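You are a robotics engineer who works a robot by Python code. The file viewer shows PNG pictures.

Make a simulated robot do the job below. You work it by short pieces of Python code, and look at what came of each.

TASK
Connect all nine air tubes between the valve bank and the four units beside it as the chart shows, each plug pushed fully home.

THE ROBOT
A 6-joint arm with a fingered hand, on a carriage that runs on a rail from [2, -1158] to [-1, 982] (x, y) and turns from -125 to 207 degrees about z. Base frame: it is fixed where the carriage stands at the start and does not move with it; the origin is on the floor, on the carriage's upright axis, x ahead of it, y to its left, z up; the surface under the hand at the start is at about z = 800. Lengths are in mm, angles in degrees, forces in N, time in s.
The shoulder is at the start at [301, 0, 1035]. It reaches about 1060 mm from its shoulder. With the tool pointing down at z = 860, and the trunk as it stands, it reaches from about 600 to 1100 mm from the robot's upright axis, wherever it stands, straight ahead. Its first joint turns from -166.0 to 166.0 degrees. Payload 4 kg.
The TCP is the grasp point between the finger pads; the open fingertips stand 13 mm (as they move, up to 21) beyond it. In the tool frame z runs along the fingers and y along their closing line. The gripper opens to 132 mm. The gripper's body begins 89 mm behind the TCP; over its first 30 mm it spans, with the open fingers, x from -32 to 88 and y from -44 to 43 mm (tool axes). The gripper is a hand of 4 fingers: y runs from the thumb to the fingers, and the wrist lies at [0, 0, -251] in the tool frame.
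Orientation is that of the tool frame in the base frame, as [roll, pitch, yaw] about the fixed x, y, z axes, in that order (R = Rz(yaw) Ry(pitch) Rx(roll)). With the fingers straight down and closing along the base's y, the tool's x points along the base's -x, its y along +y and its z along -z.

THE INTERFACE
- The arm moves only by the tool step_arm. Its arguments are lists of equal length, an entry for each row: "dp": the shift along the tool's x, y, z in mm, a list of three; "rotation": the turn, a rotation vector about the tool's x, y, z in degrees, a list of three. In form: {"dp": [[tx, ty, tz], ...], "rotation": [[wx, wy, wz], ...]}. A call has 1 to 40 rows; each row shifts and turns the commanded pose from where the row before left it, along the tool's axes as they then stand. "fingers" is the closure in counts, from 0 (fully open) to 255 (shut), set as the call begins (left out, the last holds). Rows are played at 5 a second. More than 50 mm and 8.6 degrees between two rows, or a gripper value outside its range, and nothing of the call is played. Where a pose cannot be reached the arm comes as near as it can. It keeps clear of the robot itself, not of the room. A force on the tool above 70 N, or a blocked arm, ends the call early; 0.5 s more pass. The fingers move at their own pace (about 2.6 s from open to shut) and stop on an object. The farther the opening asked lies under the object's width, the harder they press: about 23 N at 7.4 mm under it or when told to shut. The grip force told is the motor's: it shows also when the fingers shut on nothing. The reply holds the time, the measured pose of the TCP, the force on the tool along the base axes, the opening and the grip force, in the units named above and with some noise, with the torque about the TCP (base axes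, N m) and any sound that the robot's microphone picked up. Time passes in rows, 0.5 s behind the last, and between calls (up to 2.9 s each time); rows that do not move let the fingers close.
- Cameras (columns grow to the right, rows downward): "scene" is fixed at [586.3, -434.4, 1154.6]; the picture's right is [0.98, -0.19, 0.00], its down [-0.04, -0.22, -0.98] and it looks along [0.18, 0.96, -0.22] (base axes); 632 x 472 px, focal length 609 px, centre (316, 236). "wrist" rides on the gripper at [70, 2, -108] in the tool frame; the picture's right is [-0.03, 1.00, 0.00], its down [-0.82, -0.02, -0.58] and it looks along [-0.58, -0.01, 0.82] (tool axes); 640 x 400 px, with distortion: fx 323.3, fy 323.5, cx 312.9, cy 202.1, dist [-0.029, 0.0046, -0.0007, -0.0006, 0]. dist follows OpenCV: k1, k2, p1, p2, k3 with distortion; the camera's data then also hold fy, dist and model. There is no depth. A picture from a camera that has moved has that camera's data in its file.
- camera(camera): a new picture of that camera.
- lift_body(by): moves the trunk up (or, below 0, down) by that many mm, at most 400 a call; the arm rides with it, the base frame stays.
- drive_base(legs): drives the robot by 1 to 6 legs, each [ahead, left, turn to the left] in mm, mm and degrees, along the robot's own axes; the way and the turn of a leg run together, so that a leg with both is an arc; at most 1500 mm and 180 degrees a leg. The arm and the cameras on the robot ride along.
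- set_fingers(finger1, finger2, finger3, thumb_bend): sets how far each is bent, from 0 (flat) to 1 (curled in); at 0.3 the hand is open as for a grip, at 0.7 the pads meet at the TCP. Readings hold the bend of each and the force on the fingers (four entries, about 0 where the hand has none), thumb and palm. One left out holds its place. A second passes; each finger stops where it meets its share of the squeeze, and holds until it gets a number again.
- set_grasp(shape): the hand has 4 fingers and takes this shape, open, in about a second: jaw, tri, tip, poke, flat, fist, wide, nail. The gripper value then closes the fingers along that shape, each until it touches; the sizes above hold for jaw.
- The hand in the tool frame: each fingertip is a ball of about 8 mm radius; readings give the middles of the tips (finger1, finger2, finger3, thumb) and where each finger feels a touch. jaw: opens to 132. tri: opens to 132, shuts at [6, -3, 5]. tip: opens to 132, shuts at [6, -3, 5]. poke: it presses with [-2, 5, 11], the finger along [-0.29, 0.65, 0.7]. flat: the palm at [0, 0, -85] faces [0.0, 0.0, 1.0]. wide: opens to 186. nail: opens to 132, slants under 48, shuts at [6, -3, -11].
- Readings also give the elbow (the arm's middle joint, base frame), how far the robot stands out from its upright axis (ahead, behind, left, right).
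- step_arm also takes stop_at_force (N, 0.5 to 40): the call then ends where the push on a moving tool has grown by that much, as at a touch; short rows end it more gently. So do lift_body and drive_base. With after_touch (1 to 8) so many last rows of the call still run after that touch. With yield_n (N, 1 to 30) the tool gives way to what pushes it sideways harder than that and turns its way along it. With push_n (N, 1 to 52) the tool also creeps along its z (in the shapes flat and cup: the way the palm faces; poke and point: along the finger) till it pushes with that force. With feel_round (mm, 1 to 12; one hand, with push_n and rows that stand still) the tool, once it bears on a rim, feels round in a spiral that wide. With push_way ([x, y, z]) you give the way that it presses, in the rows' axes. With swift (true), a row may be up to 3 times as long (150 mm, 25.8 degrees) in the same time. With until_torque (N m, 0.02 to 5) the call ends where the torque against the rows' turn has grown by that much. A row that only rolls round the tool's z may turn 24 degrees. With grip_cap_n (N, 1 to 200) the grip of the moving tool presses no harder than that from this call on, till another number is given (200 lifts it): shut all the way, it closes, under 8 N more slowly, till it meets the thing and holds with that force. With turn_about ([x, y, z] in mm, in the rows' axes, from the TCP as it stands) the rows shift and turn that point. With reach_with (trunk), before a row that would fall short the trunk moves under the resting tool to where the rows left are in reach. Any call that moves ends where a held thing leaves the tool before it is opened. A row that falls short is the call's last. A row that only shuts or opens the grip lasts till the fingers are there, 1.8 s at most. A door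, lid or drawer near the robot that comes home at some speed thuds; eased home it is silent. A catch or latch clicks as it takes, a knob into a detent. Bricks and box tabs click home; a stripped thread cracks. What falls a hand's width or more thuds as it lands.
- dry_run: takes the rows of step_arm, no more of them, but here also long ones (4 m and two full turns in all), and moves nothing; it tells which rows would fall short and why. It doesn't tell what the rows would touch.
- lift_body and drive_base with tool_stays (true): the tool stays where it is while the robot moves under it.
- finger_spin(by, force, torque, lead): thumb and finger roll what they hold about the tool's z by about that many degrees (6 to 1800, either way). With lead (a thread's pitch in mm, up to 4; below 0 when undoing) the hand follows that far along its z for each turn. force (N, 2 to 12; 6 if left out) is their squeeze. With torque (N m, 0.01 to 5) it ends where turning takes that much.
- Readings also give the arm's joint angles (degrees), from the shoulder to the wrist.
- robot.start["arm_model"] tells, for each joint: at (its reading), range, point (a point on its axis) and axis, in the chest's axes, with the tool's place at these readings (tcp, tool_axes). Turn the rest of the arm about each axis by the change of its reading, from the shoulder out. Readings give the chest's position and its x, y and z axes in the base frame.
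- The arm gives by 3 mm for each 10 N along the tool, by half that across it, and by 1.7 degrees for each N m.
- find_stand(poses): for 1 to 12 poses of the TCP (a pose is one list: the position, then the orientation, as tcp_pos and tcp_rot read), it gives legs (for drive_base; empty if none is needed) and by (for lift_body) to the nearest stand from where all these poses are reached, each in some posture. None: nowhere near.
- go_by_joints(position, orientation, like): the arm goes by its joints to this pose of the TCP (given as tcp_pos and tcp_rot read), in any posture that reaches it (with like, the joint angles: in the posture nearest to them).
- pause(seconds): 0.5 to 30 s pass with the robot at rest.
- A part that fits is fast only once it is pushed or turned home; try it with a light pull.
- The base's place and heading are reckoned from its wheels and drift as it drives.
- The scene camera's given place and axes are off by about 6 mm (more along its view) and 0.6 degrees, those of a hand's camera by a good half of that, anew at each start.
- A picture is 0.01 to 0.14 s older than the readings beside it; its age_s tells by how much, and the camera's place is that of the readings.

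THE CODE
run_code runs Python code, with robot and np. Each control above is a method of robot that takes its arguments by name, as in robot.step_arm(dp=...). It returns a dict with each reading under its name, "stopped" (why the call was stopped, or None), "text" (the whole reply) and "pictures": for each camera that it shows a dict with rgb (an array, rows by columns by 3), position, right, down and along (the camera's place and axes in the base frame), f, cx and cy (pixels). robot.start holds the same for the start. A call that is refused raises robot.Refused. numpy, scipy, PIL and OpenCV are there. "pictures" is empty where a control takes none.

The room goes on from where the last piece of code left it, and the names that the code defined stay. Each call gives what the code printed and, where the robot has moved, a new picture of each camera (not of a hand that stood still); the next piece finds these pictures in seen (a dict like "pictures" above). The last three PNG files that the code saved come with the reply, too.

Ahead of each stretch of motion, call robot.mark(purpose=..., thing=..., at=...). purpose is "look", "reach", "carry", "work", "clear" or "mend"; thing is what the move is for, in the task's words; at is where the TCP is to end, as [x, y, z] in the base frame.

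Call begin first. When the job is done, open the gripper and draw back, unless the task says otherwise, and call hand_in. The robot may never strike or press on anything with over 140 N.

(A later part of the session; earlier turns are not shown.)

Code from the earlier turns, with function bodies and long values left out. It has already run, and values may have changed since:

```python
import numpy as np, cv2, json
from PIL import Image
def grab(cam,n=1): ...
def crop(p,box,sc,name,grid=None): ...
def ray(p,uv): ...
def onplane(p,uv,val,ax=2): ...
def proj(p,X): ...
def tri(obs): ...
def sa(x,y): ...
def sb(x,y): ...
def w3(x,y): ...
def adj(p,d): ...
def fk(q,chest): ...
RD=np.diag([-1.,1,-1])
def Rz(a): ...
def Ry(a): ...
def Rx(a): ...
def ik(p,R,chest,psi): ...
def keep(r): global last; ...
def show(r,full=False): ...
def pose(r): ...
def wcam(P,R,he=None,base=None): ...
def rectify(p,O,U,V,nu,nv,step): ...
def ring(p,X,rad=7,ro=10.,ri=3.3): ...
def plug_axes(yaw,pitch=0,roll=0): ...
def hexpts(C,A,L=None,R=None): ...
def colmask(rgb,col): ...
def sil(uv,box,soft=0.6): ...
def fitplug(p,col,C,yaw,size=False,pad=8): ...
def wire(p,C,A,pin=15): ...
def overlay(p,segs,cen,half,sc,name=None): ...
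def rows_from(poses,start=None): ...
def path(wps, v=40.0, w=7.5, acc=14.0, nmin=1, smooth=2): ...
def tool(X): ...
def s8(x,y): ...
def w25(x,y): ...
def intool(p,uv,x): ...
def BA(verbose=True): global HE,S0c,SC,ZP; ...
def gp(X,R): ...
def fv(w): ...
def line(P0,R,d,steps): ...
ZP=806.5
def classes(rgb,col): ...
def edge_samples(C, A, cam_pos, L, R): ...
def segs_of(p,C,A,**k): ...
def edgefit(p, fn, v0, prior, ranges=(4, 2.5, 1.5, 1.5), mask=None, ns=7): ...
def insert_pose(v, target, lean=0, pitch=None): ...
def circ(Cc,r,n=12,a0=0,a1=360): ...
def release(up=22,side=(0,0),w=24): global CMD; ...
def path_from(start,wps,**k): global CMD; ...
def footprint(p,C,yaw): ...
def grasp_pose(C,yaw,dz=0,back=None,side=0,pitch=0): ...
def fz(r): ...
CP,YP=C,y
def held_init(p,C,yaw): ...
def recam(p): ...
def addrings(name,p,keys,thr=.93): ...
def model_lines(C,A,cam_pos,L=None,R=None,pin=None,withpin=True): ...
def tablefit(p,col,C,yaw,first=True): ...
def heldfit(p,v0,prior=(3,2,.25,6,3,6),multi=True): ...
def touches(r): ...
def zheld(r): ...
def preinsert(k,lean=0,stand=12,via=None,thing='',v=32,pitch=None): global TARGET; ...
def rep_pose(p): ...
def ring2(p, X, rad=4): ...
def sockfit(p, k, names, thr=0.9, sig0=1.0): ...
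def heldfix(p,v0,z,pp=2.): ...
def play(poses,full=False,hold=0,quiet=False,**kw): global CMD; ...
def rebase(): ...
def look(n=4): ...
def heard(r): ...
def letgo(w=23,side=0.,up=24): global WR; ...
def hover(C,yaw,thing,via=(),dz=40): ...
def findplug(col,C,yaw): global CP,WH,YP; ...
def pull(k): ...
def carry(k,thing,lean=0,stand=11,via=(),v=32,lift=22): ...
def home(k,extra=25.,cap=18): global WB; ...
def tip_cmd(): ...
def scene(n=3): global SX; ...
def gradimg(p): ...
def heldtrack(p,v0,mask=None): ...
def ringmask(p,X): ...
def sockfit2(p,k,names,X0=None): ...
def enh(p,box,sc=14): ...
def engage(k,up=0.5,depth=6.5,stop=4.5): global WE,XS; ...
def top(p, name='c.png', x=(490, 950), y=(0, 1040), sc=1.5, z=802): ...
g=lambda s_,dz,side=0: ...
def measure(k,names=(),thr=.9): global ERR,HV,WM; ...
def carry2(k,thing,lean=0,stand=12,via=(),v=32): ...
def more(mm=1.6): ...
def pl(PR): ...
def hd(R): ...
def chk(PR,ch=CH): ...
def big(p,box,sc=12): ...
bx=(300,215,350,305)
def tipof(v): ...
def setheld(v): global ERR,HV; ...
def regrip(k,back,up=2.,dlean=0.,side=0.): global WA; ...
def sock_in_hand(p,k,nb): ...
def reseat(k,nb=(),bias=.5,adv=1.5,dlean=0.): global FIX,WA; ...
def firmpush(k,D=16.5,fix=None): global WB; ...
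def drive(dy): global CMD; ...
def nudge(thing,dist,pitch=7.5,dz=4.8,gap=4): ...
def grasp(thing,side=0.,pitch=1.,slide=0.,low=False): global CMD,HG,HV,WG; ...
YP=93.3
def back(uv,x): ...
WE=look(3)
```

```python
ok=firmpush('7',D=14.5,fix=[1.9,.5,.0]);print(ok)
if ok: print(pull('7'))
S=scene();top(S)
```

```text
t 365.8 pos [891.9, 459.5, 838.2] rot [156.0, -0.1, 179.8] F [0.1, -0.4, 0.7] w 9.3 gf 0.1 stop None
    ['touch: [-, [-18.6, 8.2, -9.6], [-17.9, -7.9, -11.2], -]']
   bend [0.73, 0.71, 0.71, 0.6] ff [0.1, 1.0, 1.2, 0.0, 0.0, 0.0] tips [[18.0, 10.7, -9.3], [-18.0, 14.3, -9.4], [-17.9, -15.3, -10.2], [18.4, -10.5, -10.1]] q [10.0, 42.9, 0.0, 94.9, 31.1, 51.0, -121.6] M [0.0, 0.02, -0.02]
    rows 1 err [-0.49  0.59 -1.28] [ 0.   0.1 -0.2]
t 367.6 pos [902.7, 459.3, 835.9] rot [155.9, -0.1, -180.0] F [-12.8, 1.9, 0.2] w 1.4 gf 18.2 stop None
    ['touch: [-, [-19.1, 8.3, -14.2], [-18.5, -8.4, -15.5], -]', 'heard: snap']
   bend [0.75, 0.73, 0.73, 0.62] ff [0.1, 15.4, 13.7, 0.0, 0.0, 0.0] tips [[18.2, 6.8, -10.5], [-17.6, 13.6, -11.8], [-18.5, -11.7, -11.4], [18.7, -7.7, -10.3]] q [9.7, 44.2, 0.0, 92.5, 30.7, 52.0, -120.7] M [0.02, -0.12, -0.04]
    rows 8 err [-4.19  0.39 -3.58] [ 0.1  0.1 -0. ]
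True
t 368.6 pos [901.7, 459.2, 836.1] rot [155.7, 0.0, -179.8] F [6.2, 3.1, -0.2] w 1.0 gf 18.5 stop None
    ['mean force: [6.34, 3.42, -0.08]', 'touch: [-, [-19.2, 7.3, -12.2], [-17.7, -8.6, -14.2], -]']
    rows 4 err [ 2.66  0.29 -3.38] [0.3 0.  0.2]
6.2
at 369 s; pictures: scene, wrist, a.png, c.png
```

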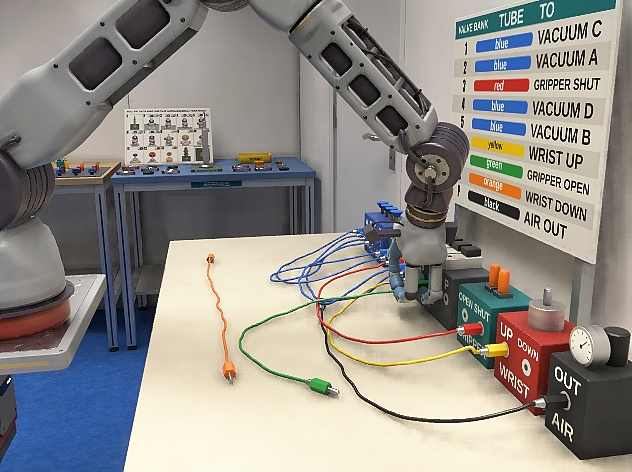

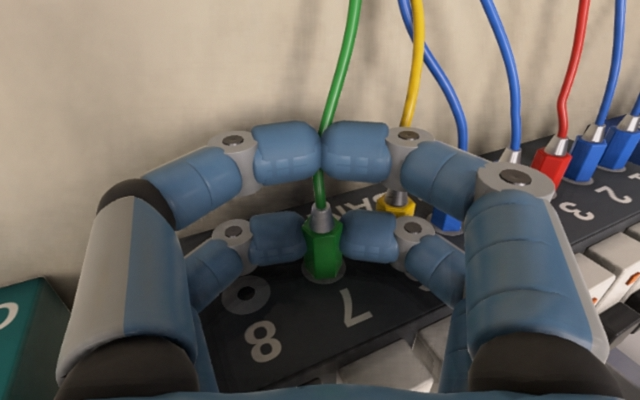

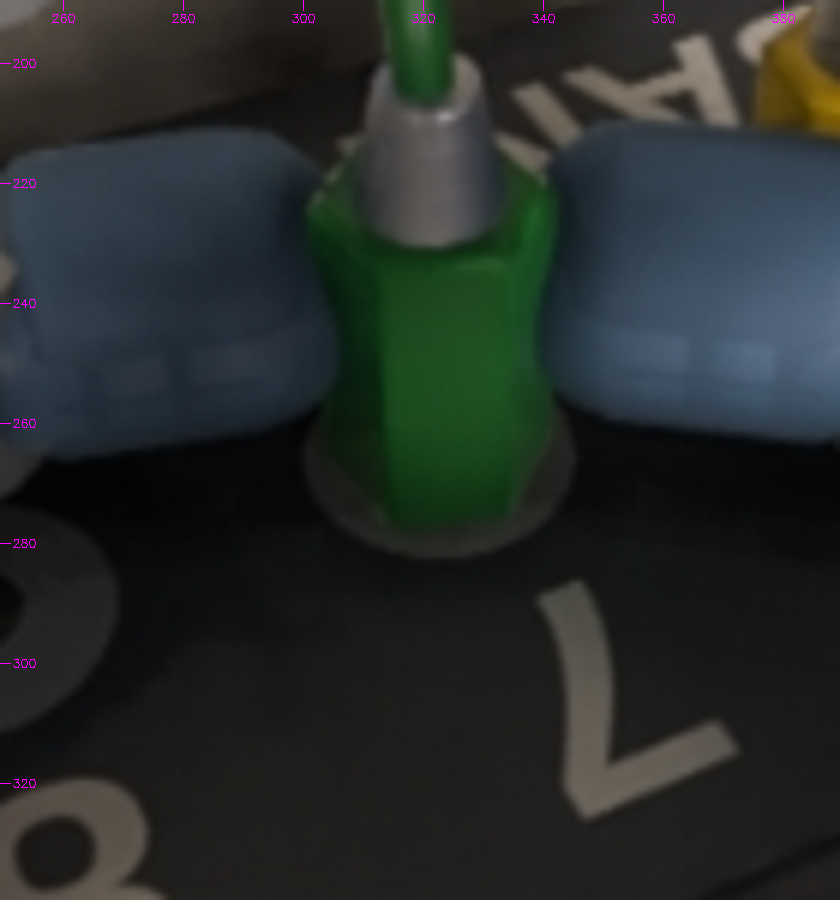

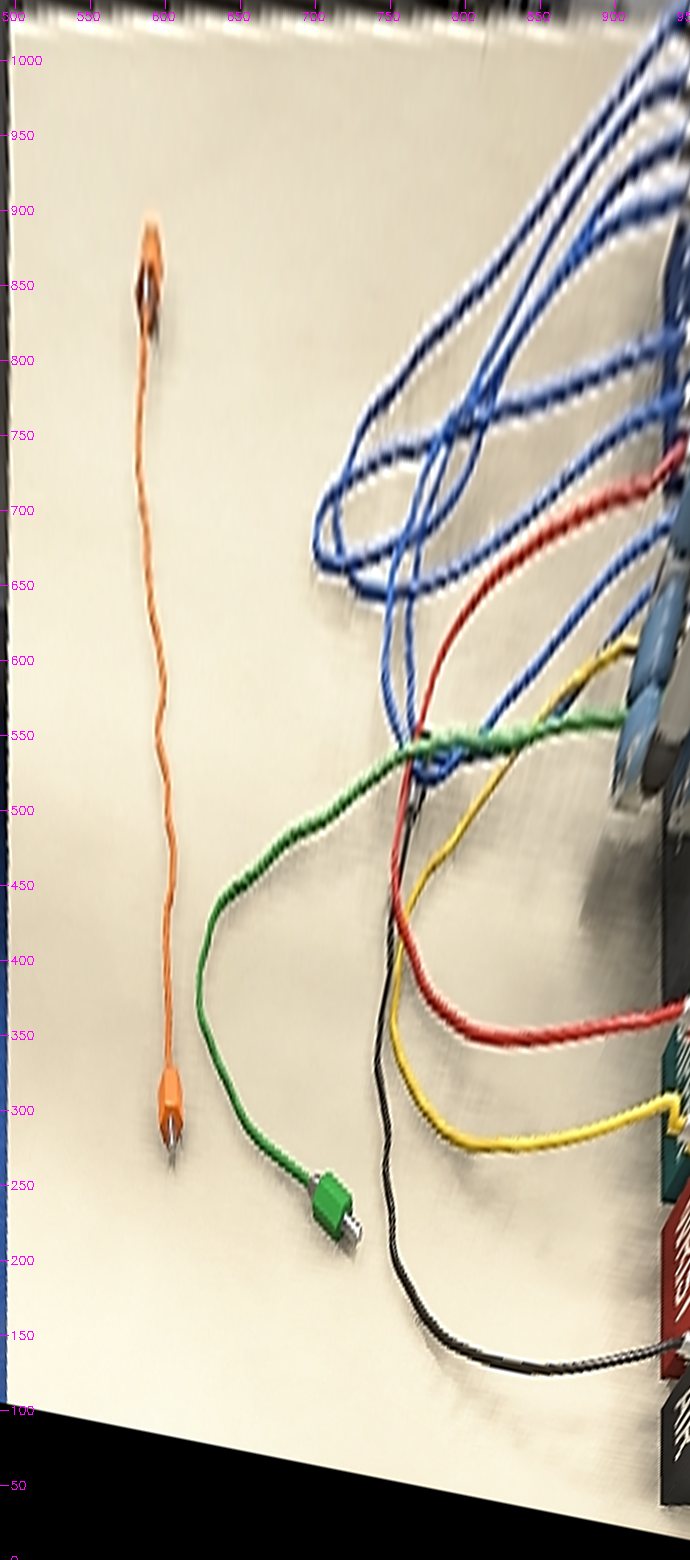

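```python
C,yw,_=fitplug(S,'orange',np.array([589,838,ZP]),83,pad=5);print(C,yw)
yw=float(np.clip(yw,80,88))
im=letgo();Image.fromarray(np.array(im)).save('a.png')
hover(C,yw,'orange tube plug for port 8',via=[(np.array([845,470,905.]),Rx(17)@Rz(10)@RD),(np.array([625,775,872.]),Rz(yw-8)@RD)])
Image.fromarray(findplug('orange',C,yw)).save('b.png');print(CP,YP)
```

```text
[589.29 833.95 806.4 ] 81.80585414335877
t 369.7 pos [891.0, 448.3, 859.0] rot [155.6, 0.3, 180.0] F [-0.4, -0.2, 0.6] w 23.5 gf 0.0 stop None
    rows 4 err [-1.04 -0.85 -2.4 ] [ 0.4 -0.3  0. ]
t 373.1 pos [585.2, 810.0, 836.1] rot [-179.9, 0.1, -98.2] F [-0.4, 0.3, -0.6] w 23.6 gf 0.0 stop None
    rows 15 err [-0.87 -0.57 -0.9 ] [ 0.08 -0.11 -0.01]
plug [588.25 836.42 806.4 ] 84.0 q 76
[588.25 836.42 806.4 ] 84.01862191461666
at 373 s; pictures: scene, wrist, a.png, b.png
```

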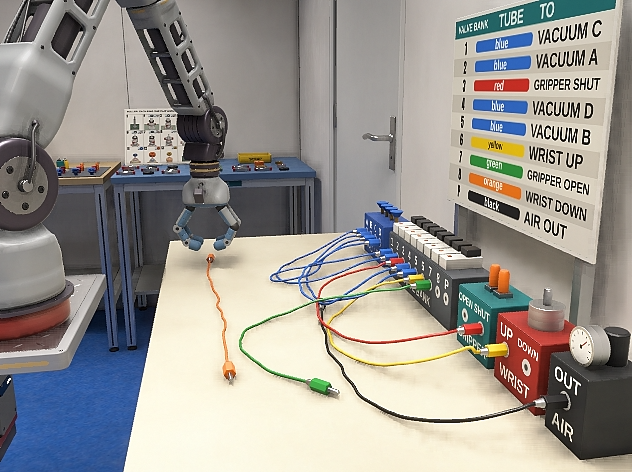

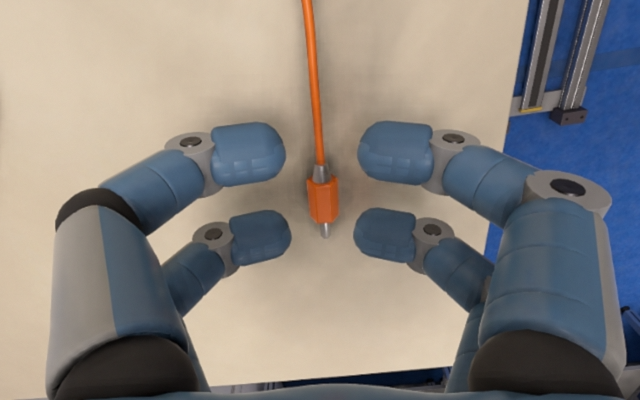

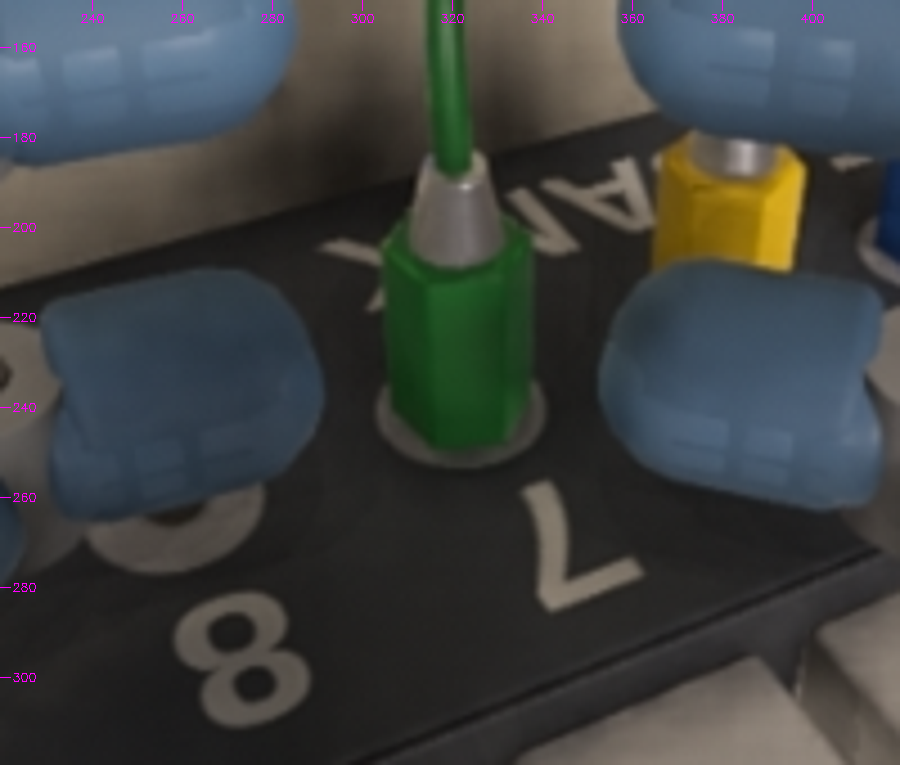

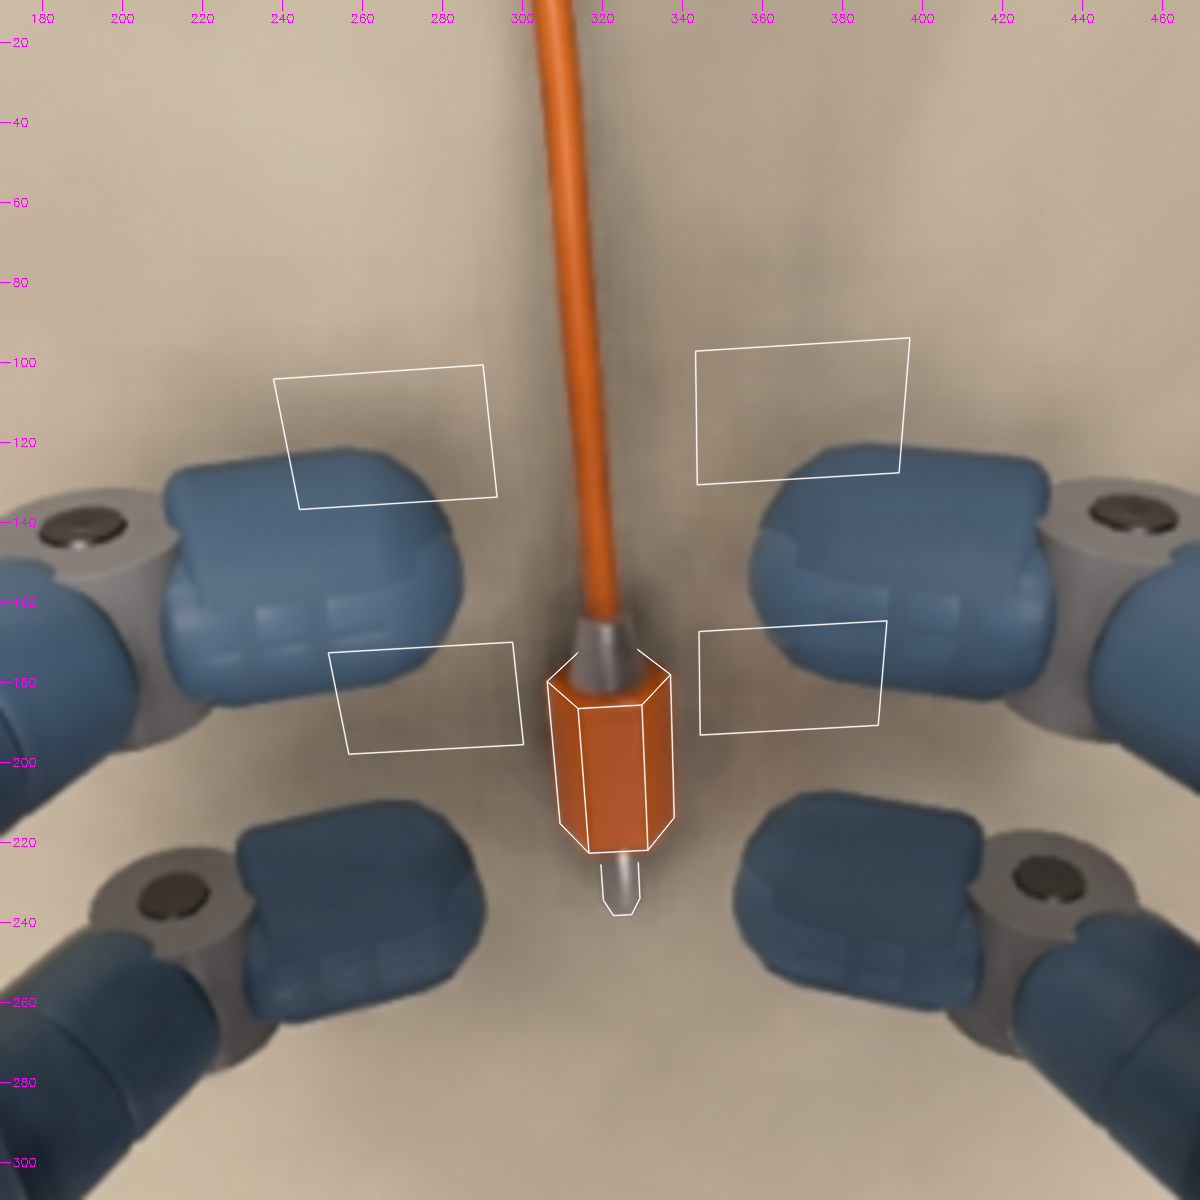

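```python
print(grasp('orange tube plug for port 8',pitch=1.5))
```

```text
t 374.8 pos [586.1, 814.1, 797.5] rot [-179.9, -1.3, -95.9] F [-0.1, -0.1, 0.5] w 23.6 gf 0.0 stop None
    ['mean force: [0.2, -0.11, 0.1]']
    rows 8 err [0.19 1.44 0.72] [ 0.19 -0.12  0.08]
t 375.8 pos [585.6, 813.6, 797.5] rot [-179.9, -1.2, -95.9] F [-0.5, 0.1, 3.6] w 23.9 gf 0.2 stop None
    ['mean force: [0.19, -0.25, 2.39]', 'touch: [[14.3, 14.8, -2.9], [-21.0, 17.0, -3.5], [-22.2, -16.0, -2.6], -]']
    rows 2 err [-0.36  0.58  0.54] [ 0.29 -0.13  0.08]
t 377.5 pos [586.8, 814.1, 797.9] rot [-179.9, -1.3, -95.9] F [-0.6, 0.6, 2.4] w 5.0 gf 4.7 stop None
    ['mean force: [-0.27, 0.06, 2.96]', 'touch: [[17.9, 5.5, -3.1], [-18.7, 7.2, -10.0], [-18.0, -9.4, -9.3], [15.1, -4.7, -3.4]]']
   bend [0.75, 0.72, 0.72, 0.6] ff [1.0, 3.2, 3.8, 0.1, 1.1, 0.0] tips [[17.5, 5.6, -9.9], [-18.3, 13.7, -10.5], [-18.2, -14.5, -11.1], [19.1, -9.1, -9.6]] q [-51.3, 32.5, 0.0, 122.2, -1.5, 26.4, -121.5] M [-0.03, -0.02, 0.03]
    rows 6 err [0.84 1.08 0.4 ] [ 0.19 -0.12  0.08]
held [22.39 -0.33 10.11  2.25  1.44  1.1 ] 71 touch 9.65 -1.1
True
at 378 s; pictures: scene, wrist, b.png
```

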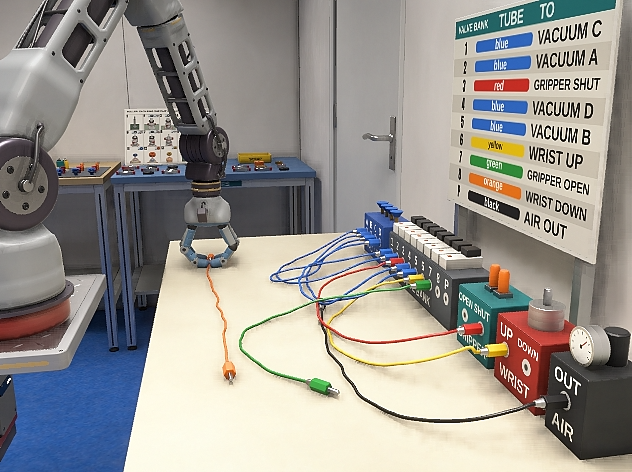

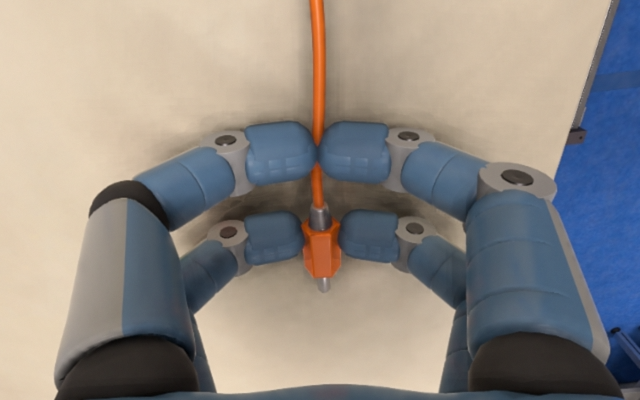

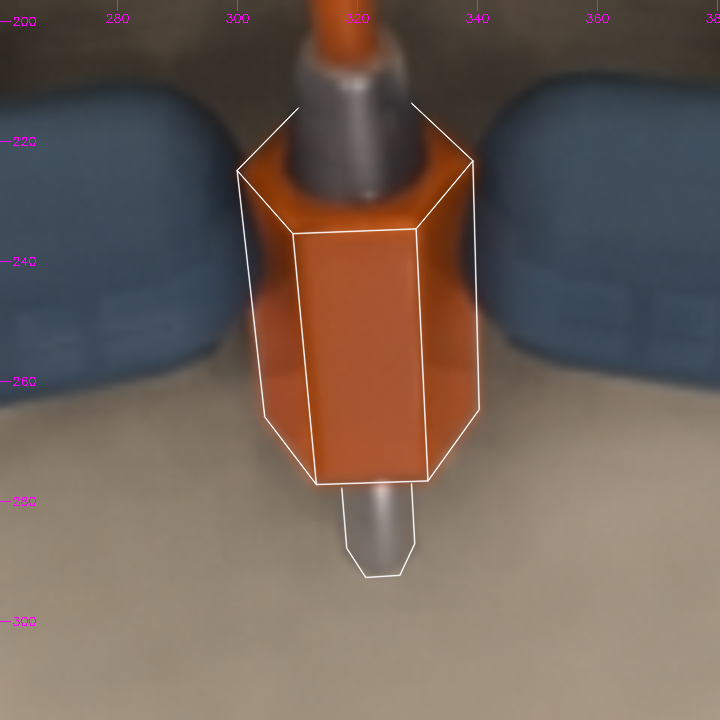

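```python
r=carry('8','orange tube plug to port 8',lean=24,stand=15,v=34,via=lambda Pt,Rt:[(np.array([645,775,895.]),Rz(66)@RD),(np.array([775,600,920.]),Rx(10)@Rz(34)@RD),(Pt+[-42,10,38],Rx(-2)@Rz(7)@Rt)])
measure('8',['P'])
Image.fromarray(np.hstack([big(WG,bx),big(WM,bx)])).save('b.png')
```

```text
t 382.2 pos [866.6, 426.8, 834.9] rot [155.7, -2.1, 178.4] F [0.0, 0.1, 0.5] w 4.4 gf 5.1 stop None
    ['touch: [-, [-19.4, 7.3, -11.1], [-18.2, -9.2, -8.8], -]']
    rows 21 err [ 0.07  0.53 -3.13] [ 0.35 -0.13 -0.15]
held [22.39 -0.54 10.15  2.29  0.48  3.4 ] q 83 touch z 9.9 | tip [917.33 421.19 844.39] axis yaw/pitch [ 0.3 -0.7] | socket [933.79 420.75 847.96] [('8', 0.95), ('P', 0.94)] d [ 1.65 -0.51  1.68] [ 0.01 -0.04  0.03 -0.05  9.78]
to go [16.47 -0.44  3.57]
at 382 s; pictures: scene, wrist, a.png, b.png
```

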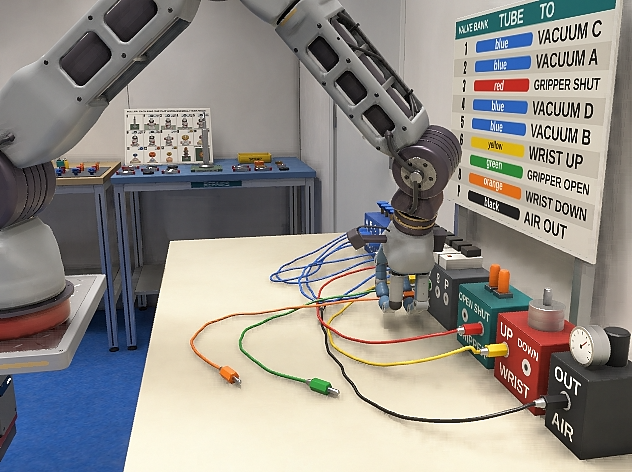

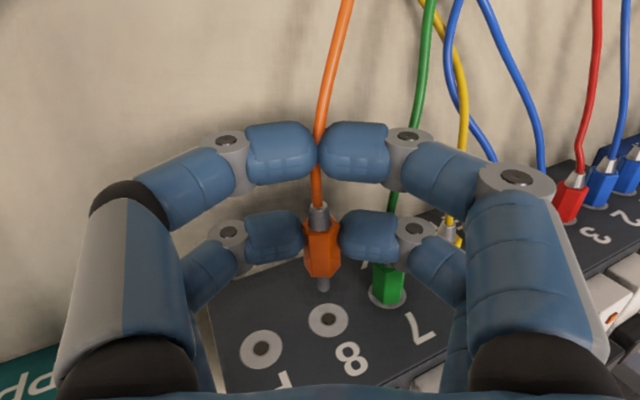

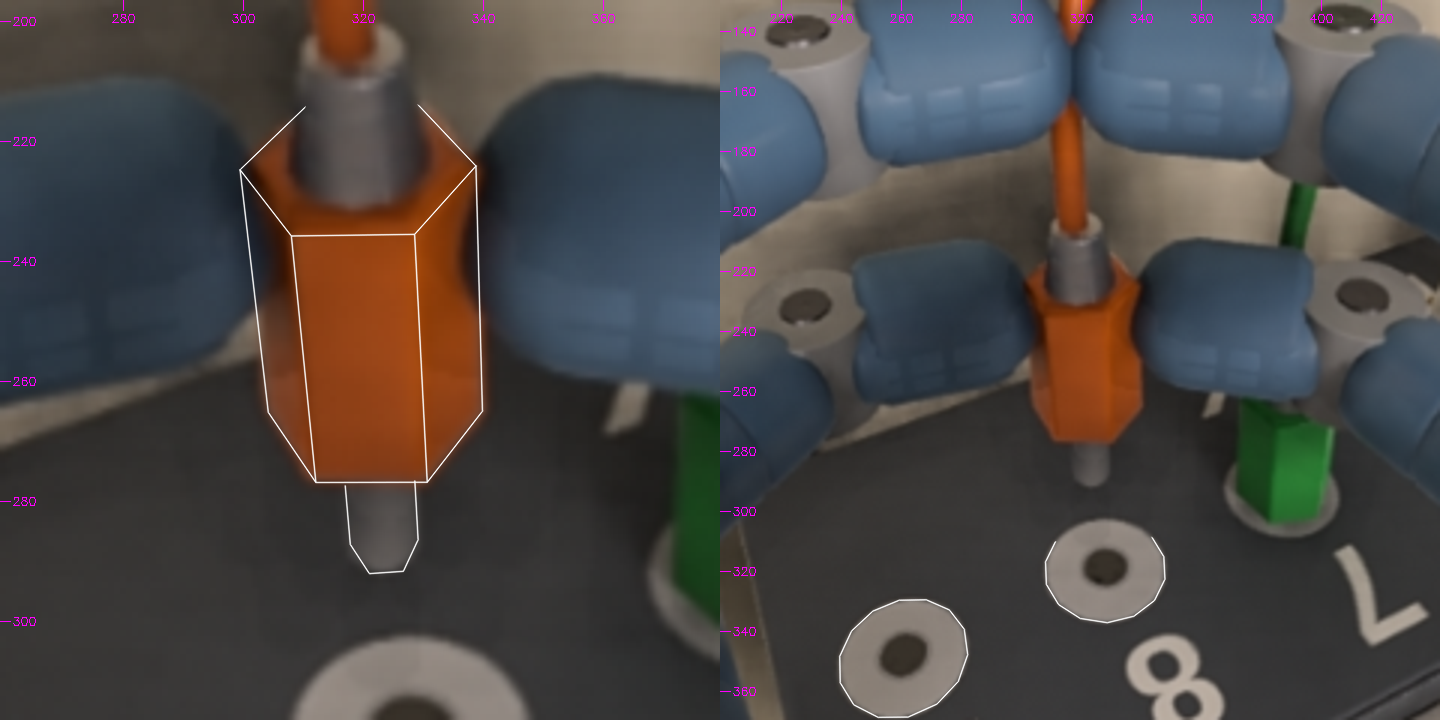

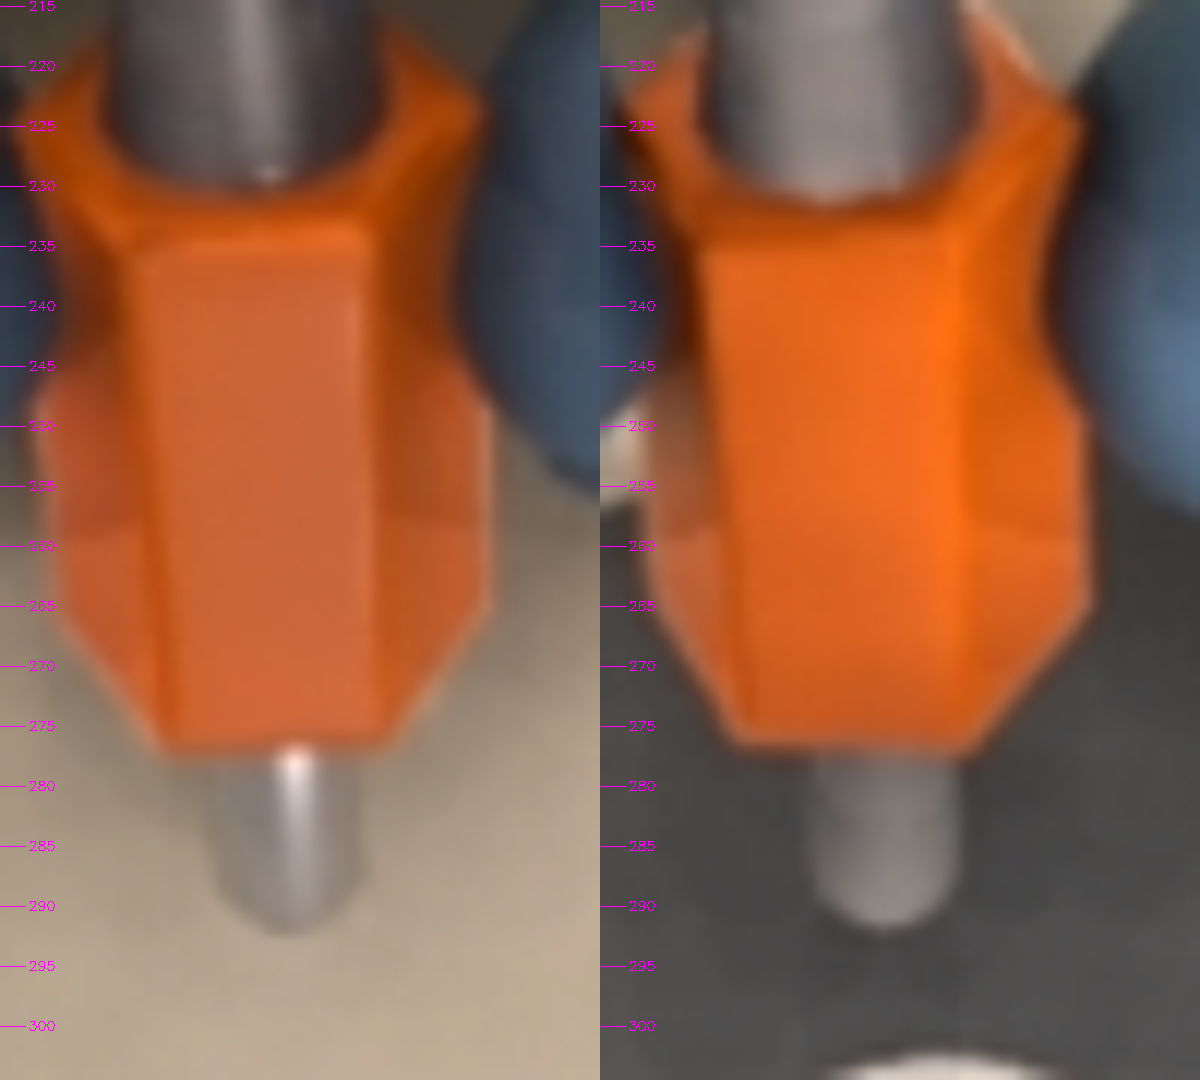

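```python
d=engage('8',up=.45,depth=8.8,stop=6.2)
```

```text
t 385.1 pos [891.6, 424.6, 838.3] rot [155.7, -2.0, 178.4] F [-3.6, 0.1, 1.0] w 4.3 gf 4.5 stop None
    ['touch: [-, [-19.2, 6.8, -10.1], [-18.1, -9.3, -8.4], -]']
   bend [0.75, 0.72, 0.72, 0.6] ff [0.1, 4.4, 3.2, 0.0, 0.0, 0.0] tips [[17.5, 5.6, -9.9], [-17.6, 13.2, -12.1], [-18.6, -13.6, -11.1], [19.1, -9.1, -9.6]] q [13.1, 44.1, 0.0, 92.2, 29.2, 54.6, -120.5] M [0.02, -0.08, 0.01]
    rows 13 err [-0.22 -1.18 -2.94] [ 0.35 -0.23 -0.14]
depth 7.3
at 385 s; pictures: scene, wrist, a.png
```

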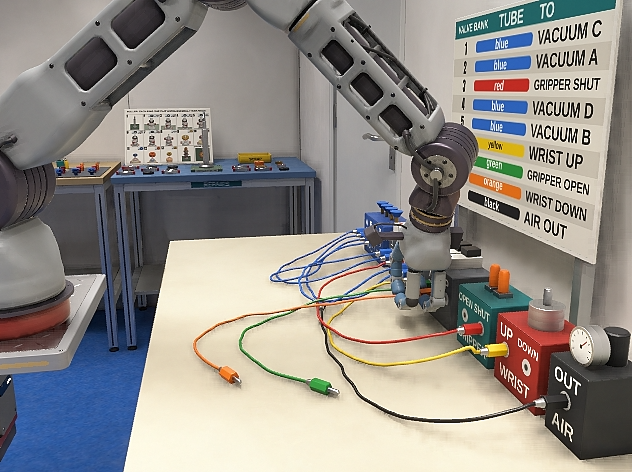

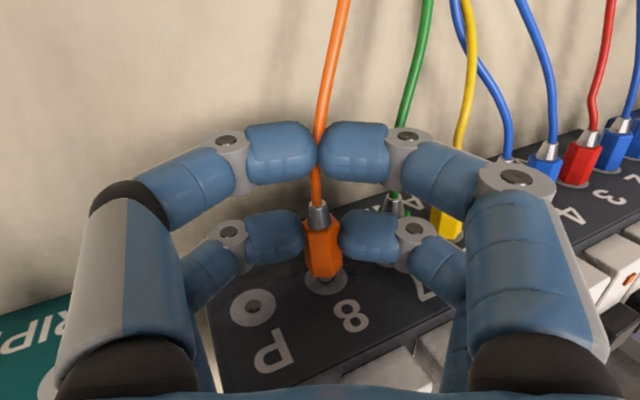

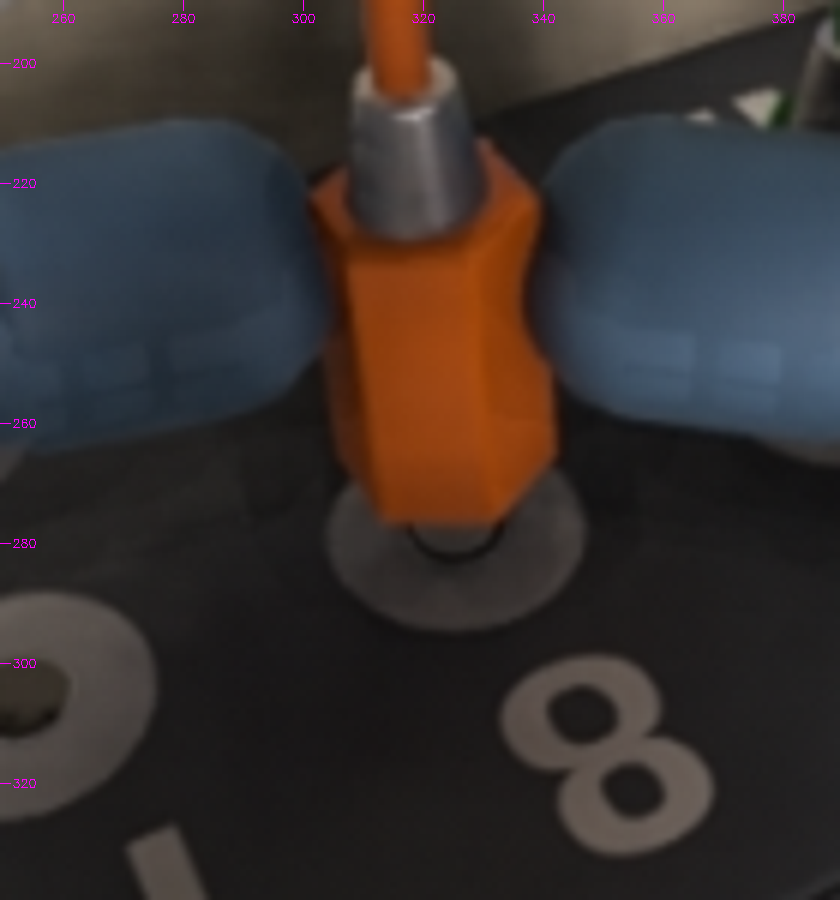

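```python
reseat('8',nb=['P'],adv=2.2,bias=0.)
```

```text
t 386.1 pos [889.6, 424.2, 835.9] rot [155.6, -0.1, 180.0] F [0.7, 0.0, 0.7] w 20.1 gf 0.0 stop None
    rows 2 err [-1.22 -0.7  -3.54] [ 0.4  0.1 -0. ]
socket in hand [42.31  0.95 10.76] [42.8   0.81 10.36] 88
fix [-1.69  0.85  0.66]
at 386 s; pictures: scene, wrist, b.png
```

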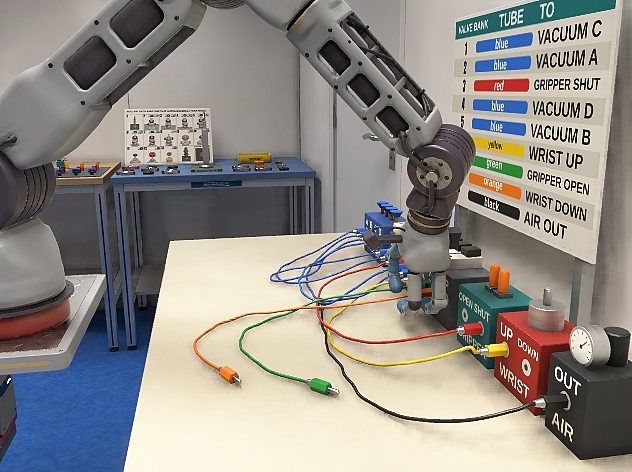

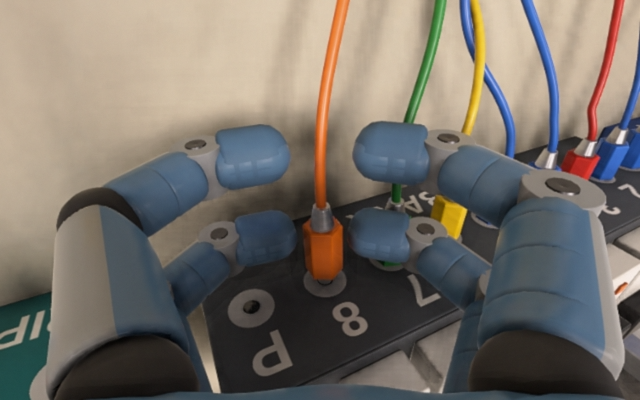

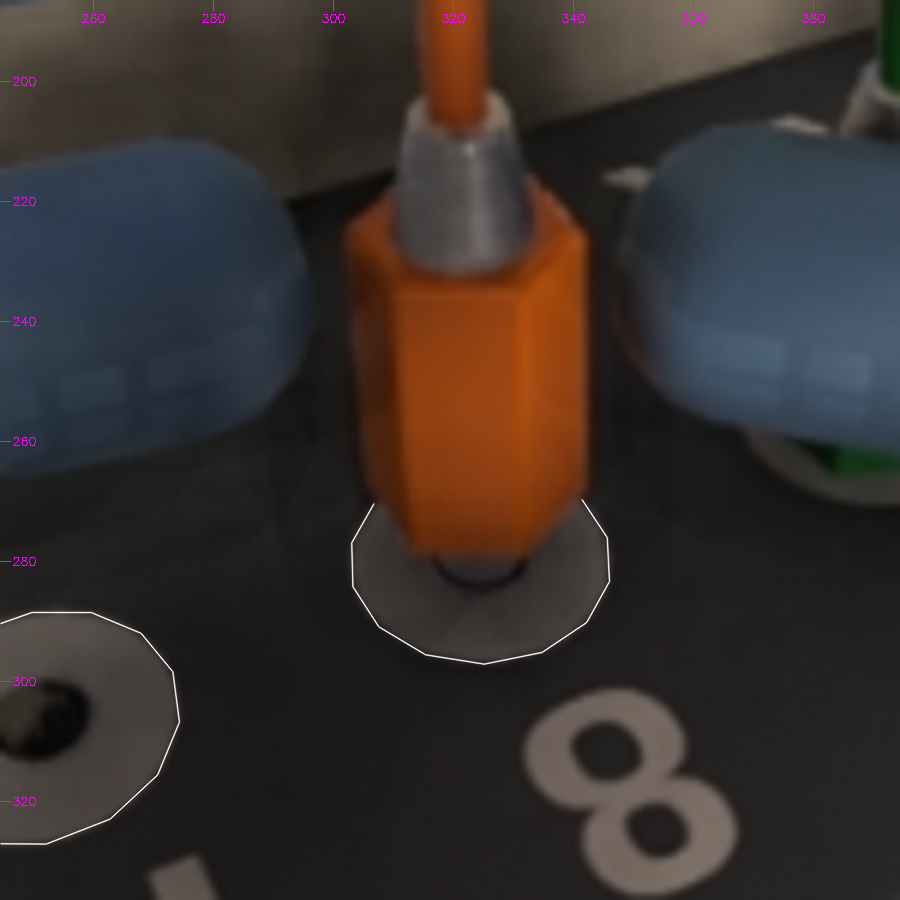

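```python
ok=firmpush('8',D=14.5,fix=[0,.6,.9]);print(ok)
if ok: print(pull('8'))
S=scene();top(S);crop(S,(270,260,600,450),4.5,'b.png',20)
```

```text
t 386.8 pos [890.5, 423.7, 838.0] rot [155.7, -0.2, 180.0] F [0.6, 0.3, -0.4] w 11.1 gf 0.1 stop None
    ['touch: [-, [-18.7, 7.9, -10.3], [-18.5, -8.5, -8.9], -]']
   bend [0.73, 0.71, 0.71, 0.58] ff [0.0, 1.5, 1.3, 0.0, 0.0, 0.0] tips [[18.5, 11.8, -10.8], [-18.5, 14.0, -9.8], [-18.4, -15.1, -9.9], [18.5, -11.7, -11.1]] q [13.2, 43.7, 0.0, 93.2, 29.9, 53.2, -123.5] M [-0.01, 0.02, 0.04]
    rows 1 err [-0.32 -1.38 -2.51] [ 0.3  0.2 -0. ]
t 388.9 pos [901.8, 424.9, 836.1] rot [155.7, -0.3, 180.0] F [-10.5, 1.5, 0.6] w 1.4 gf 17.6 stop None
    ['touch: [-, [-19.0, 6.8, -13.2], [-18.0, -8.0, -12.4], -]', 'heard: snap']
   bend [0.76, 0.73, 0.73, 0.61] ff [0.0, 15.4, 14.7, 0.0, 0.1, 0.0] tips [[18.0, 5.7, -10.3], [-17.8, 12.2, -12.2], [-18.5, -12.8, -12.1], [17.6, -7.4, -9.9]] q [12.9, 45.1, 0.0, 90.6, 29.6, 54.3, -122.5] M [-0.01, -0.1, -0.06]
    rows 8 err [-3.52 -0.18 -4.41] [ 0.3  0.3 -0. ]
True
t 389.7 pos [900.8, 426.1, 836.4] rot [155.8, -0.3, 180.0] F [8.6, 1.9, -0.3] w 1.5 gf 18.0 stop None
    ['mean force: [8.25, 1.66, 0.07]', 'touch: [-, [-18.0, 7.2, -13.5], [-18.3, -7.6, -11.3], -]']
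    rows 4 err [ 2.35  1.02 -4.11] [ 0.2  0.3 -0. ]
8.6
at 390 s; pictures: scene, wrist, a.png, c.png, b.png
```

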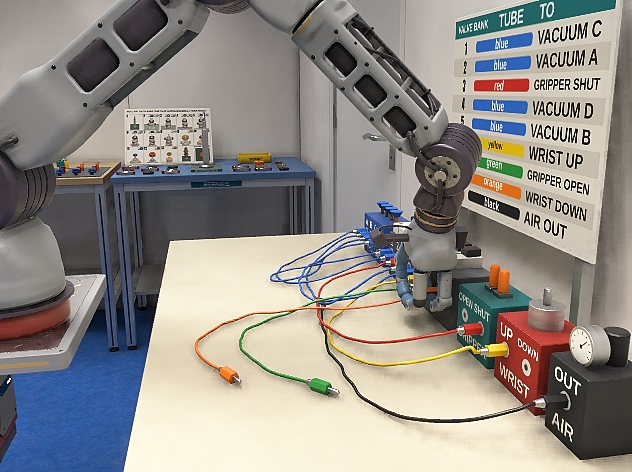

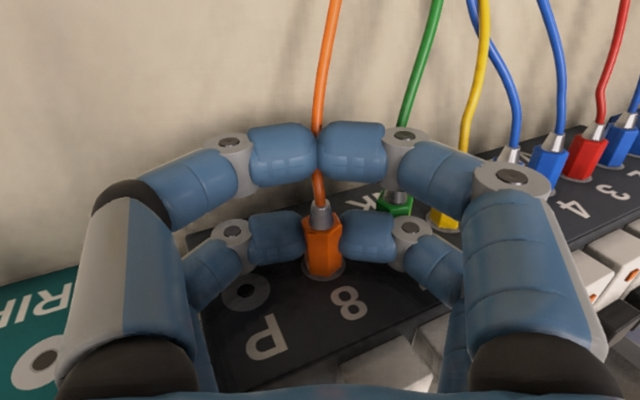

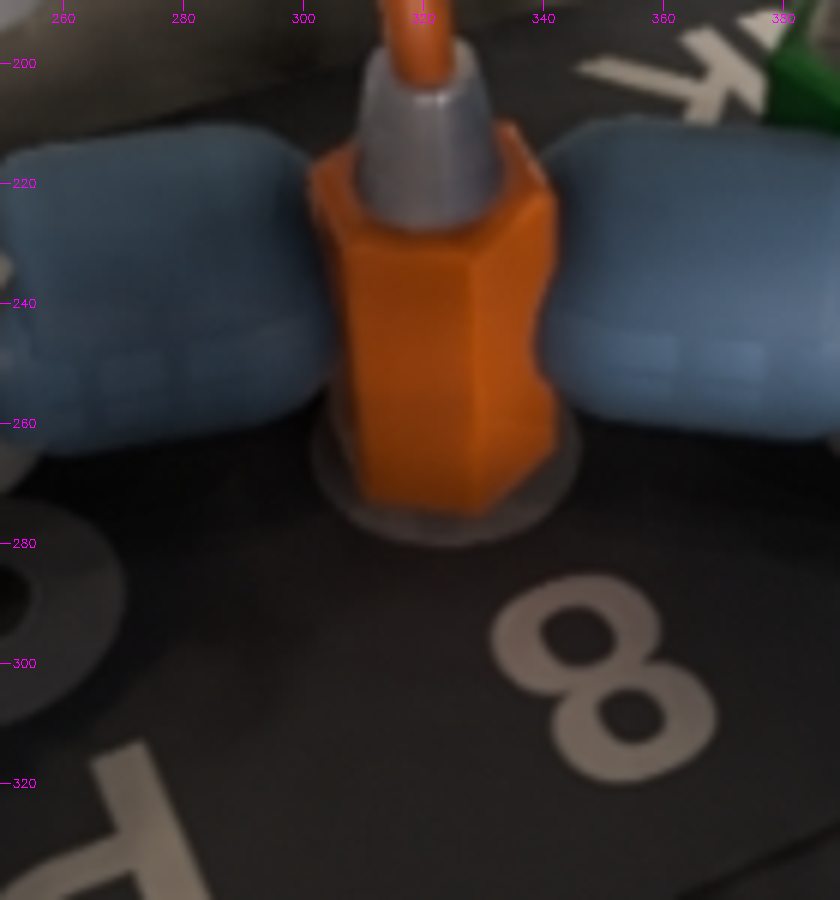

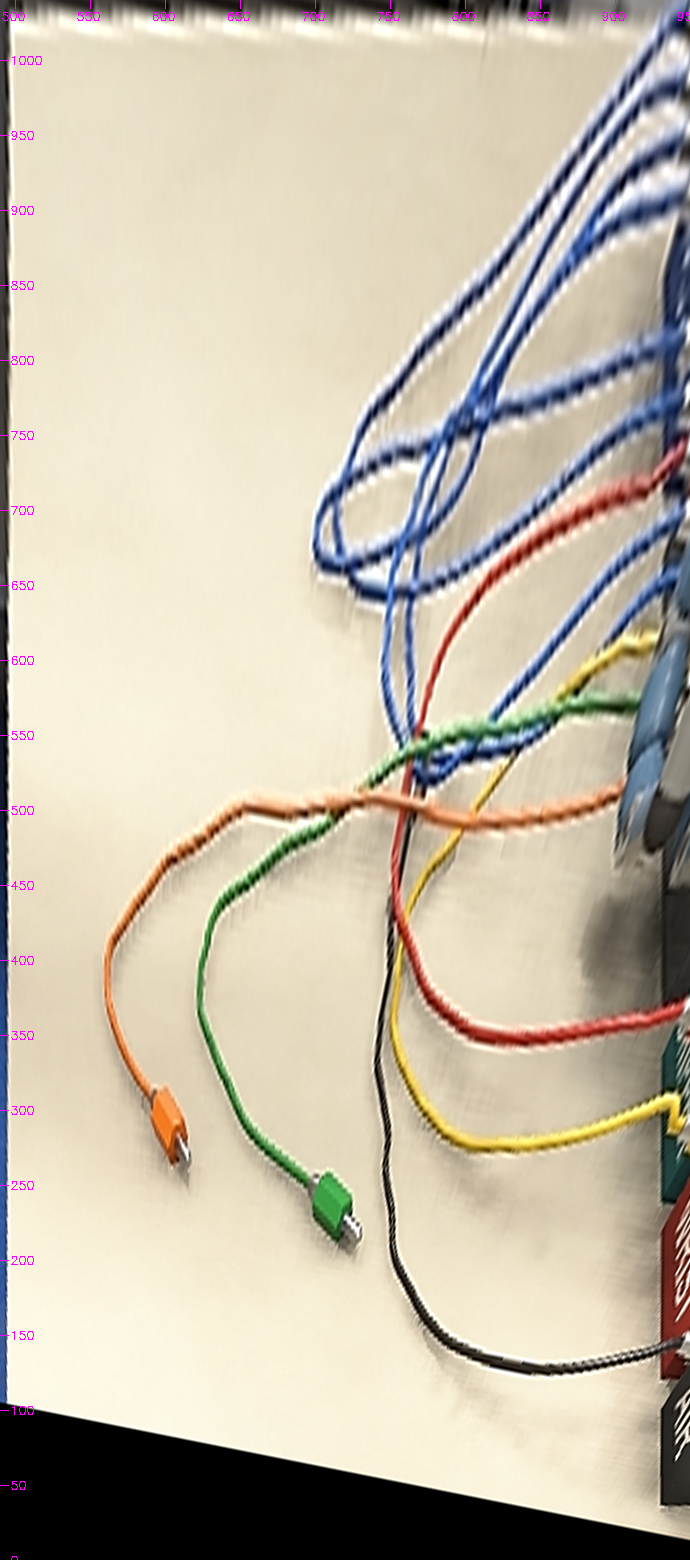

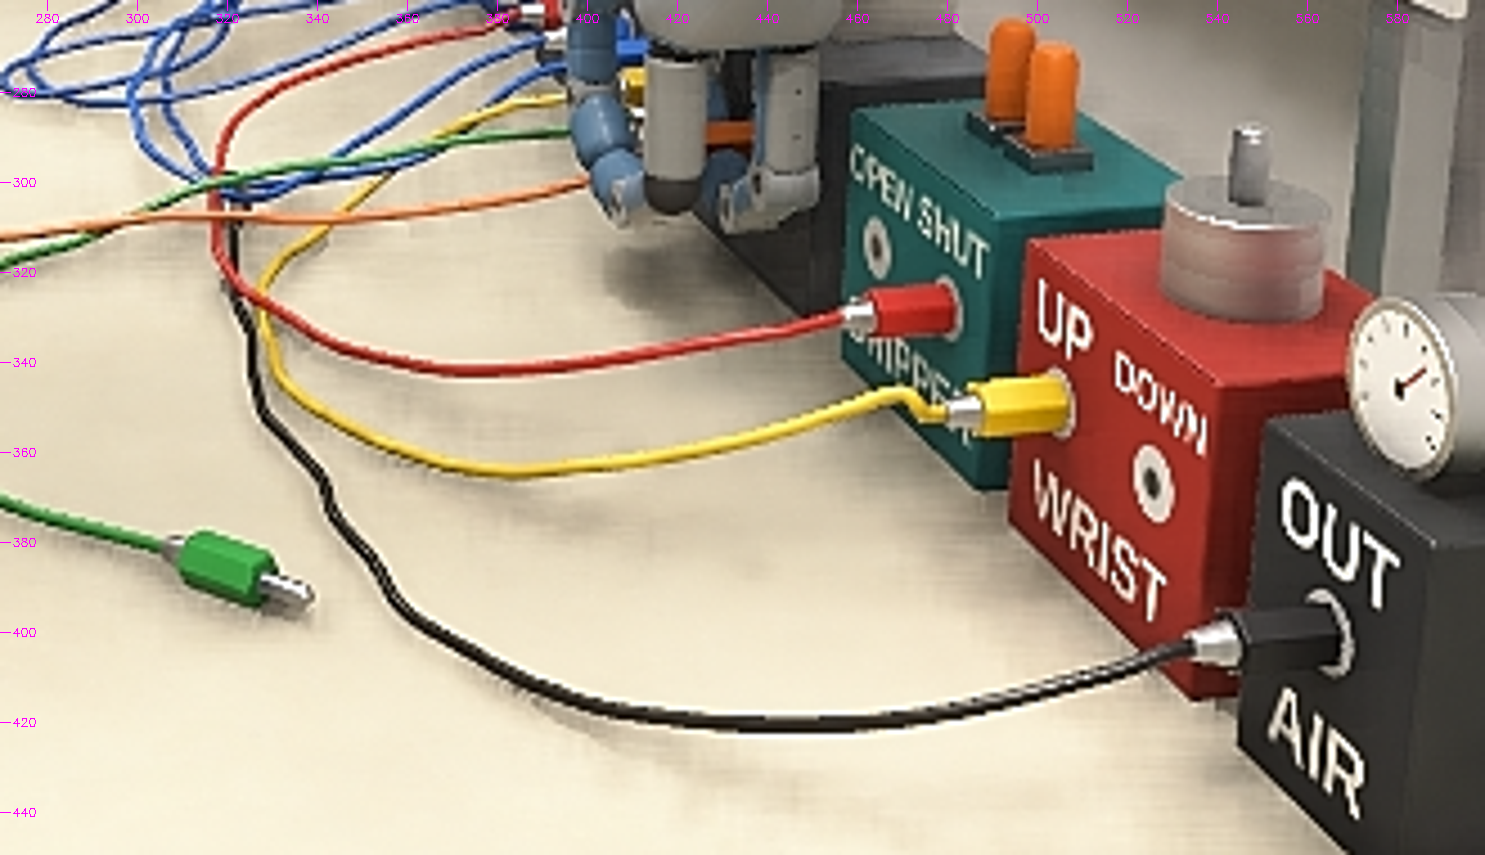

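```python
im=letgo();Image.fromarray(np.array(im)).save('a.png')
robot.mark(purpose='mend',thing='black tube, whose loose plug lies under other loops',at=[835,90,880])
play(path([(np.array([865,405,895.]),Rx(15)@Rz(-3)@RD),(np.array([835,400,900.]),Rz(-15)@RD)],v=25))
drive(-310)
WT=look(4);S=scene()
Image.fromarray(np.array(crop(WT,(120,0,520,400),3,None,20))).save('b.png')
```

```text
t 391.0 pos [892.7, 415.2, 858.8] rot [155.7, -0.1, 180.0] F [0.3, -0.2, 0.8] w 24.1 gf 0.2 stop None
    rows 4 err [ 1.25 -0.12 -3.63] [ 0.3  0.1 -0. ]
t 392.6 pos [836.4, 399.2, 898.2] rot [179.7, 0.0, 164.7] F [0.0, -1.2, -0.8] w 24.1 gf 0.1 stop None
    rows 6 err [ 1.4 -0.8 -1.8] [ 0.29 -0.08 -0.3 ]
t 394.8 pos [837.5, 89.2, 898.0] rot [179.5, -0.1, 164.7] F [0.1, 0.0, -0.1] w 24.1 gf 0.0 stop None
   bend [0.68, 0.68, 0.68, 0.53] ff [0.0, 0.0, 0.1, 0.0, 0.0, 0.0] tips [[18.3, 20.1, -10.7], [-18.0, 20.0, -10.8], [-18.2, -19.9, -10.9], [18.3, -19.6, -11.0]] q [6.8, 29.4, 0.0, 105.1, 0.6, 45.5, -82.1] M [0.01, 0.0, 0.02]
[  1.3 459.5  -0.3] [  0.2 152.7  -0.1] [ 3.05 -6.71 -1.55]
at 395 s; pictures: scene, wrist, a.png, b.png
```

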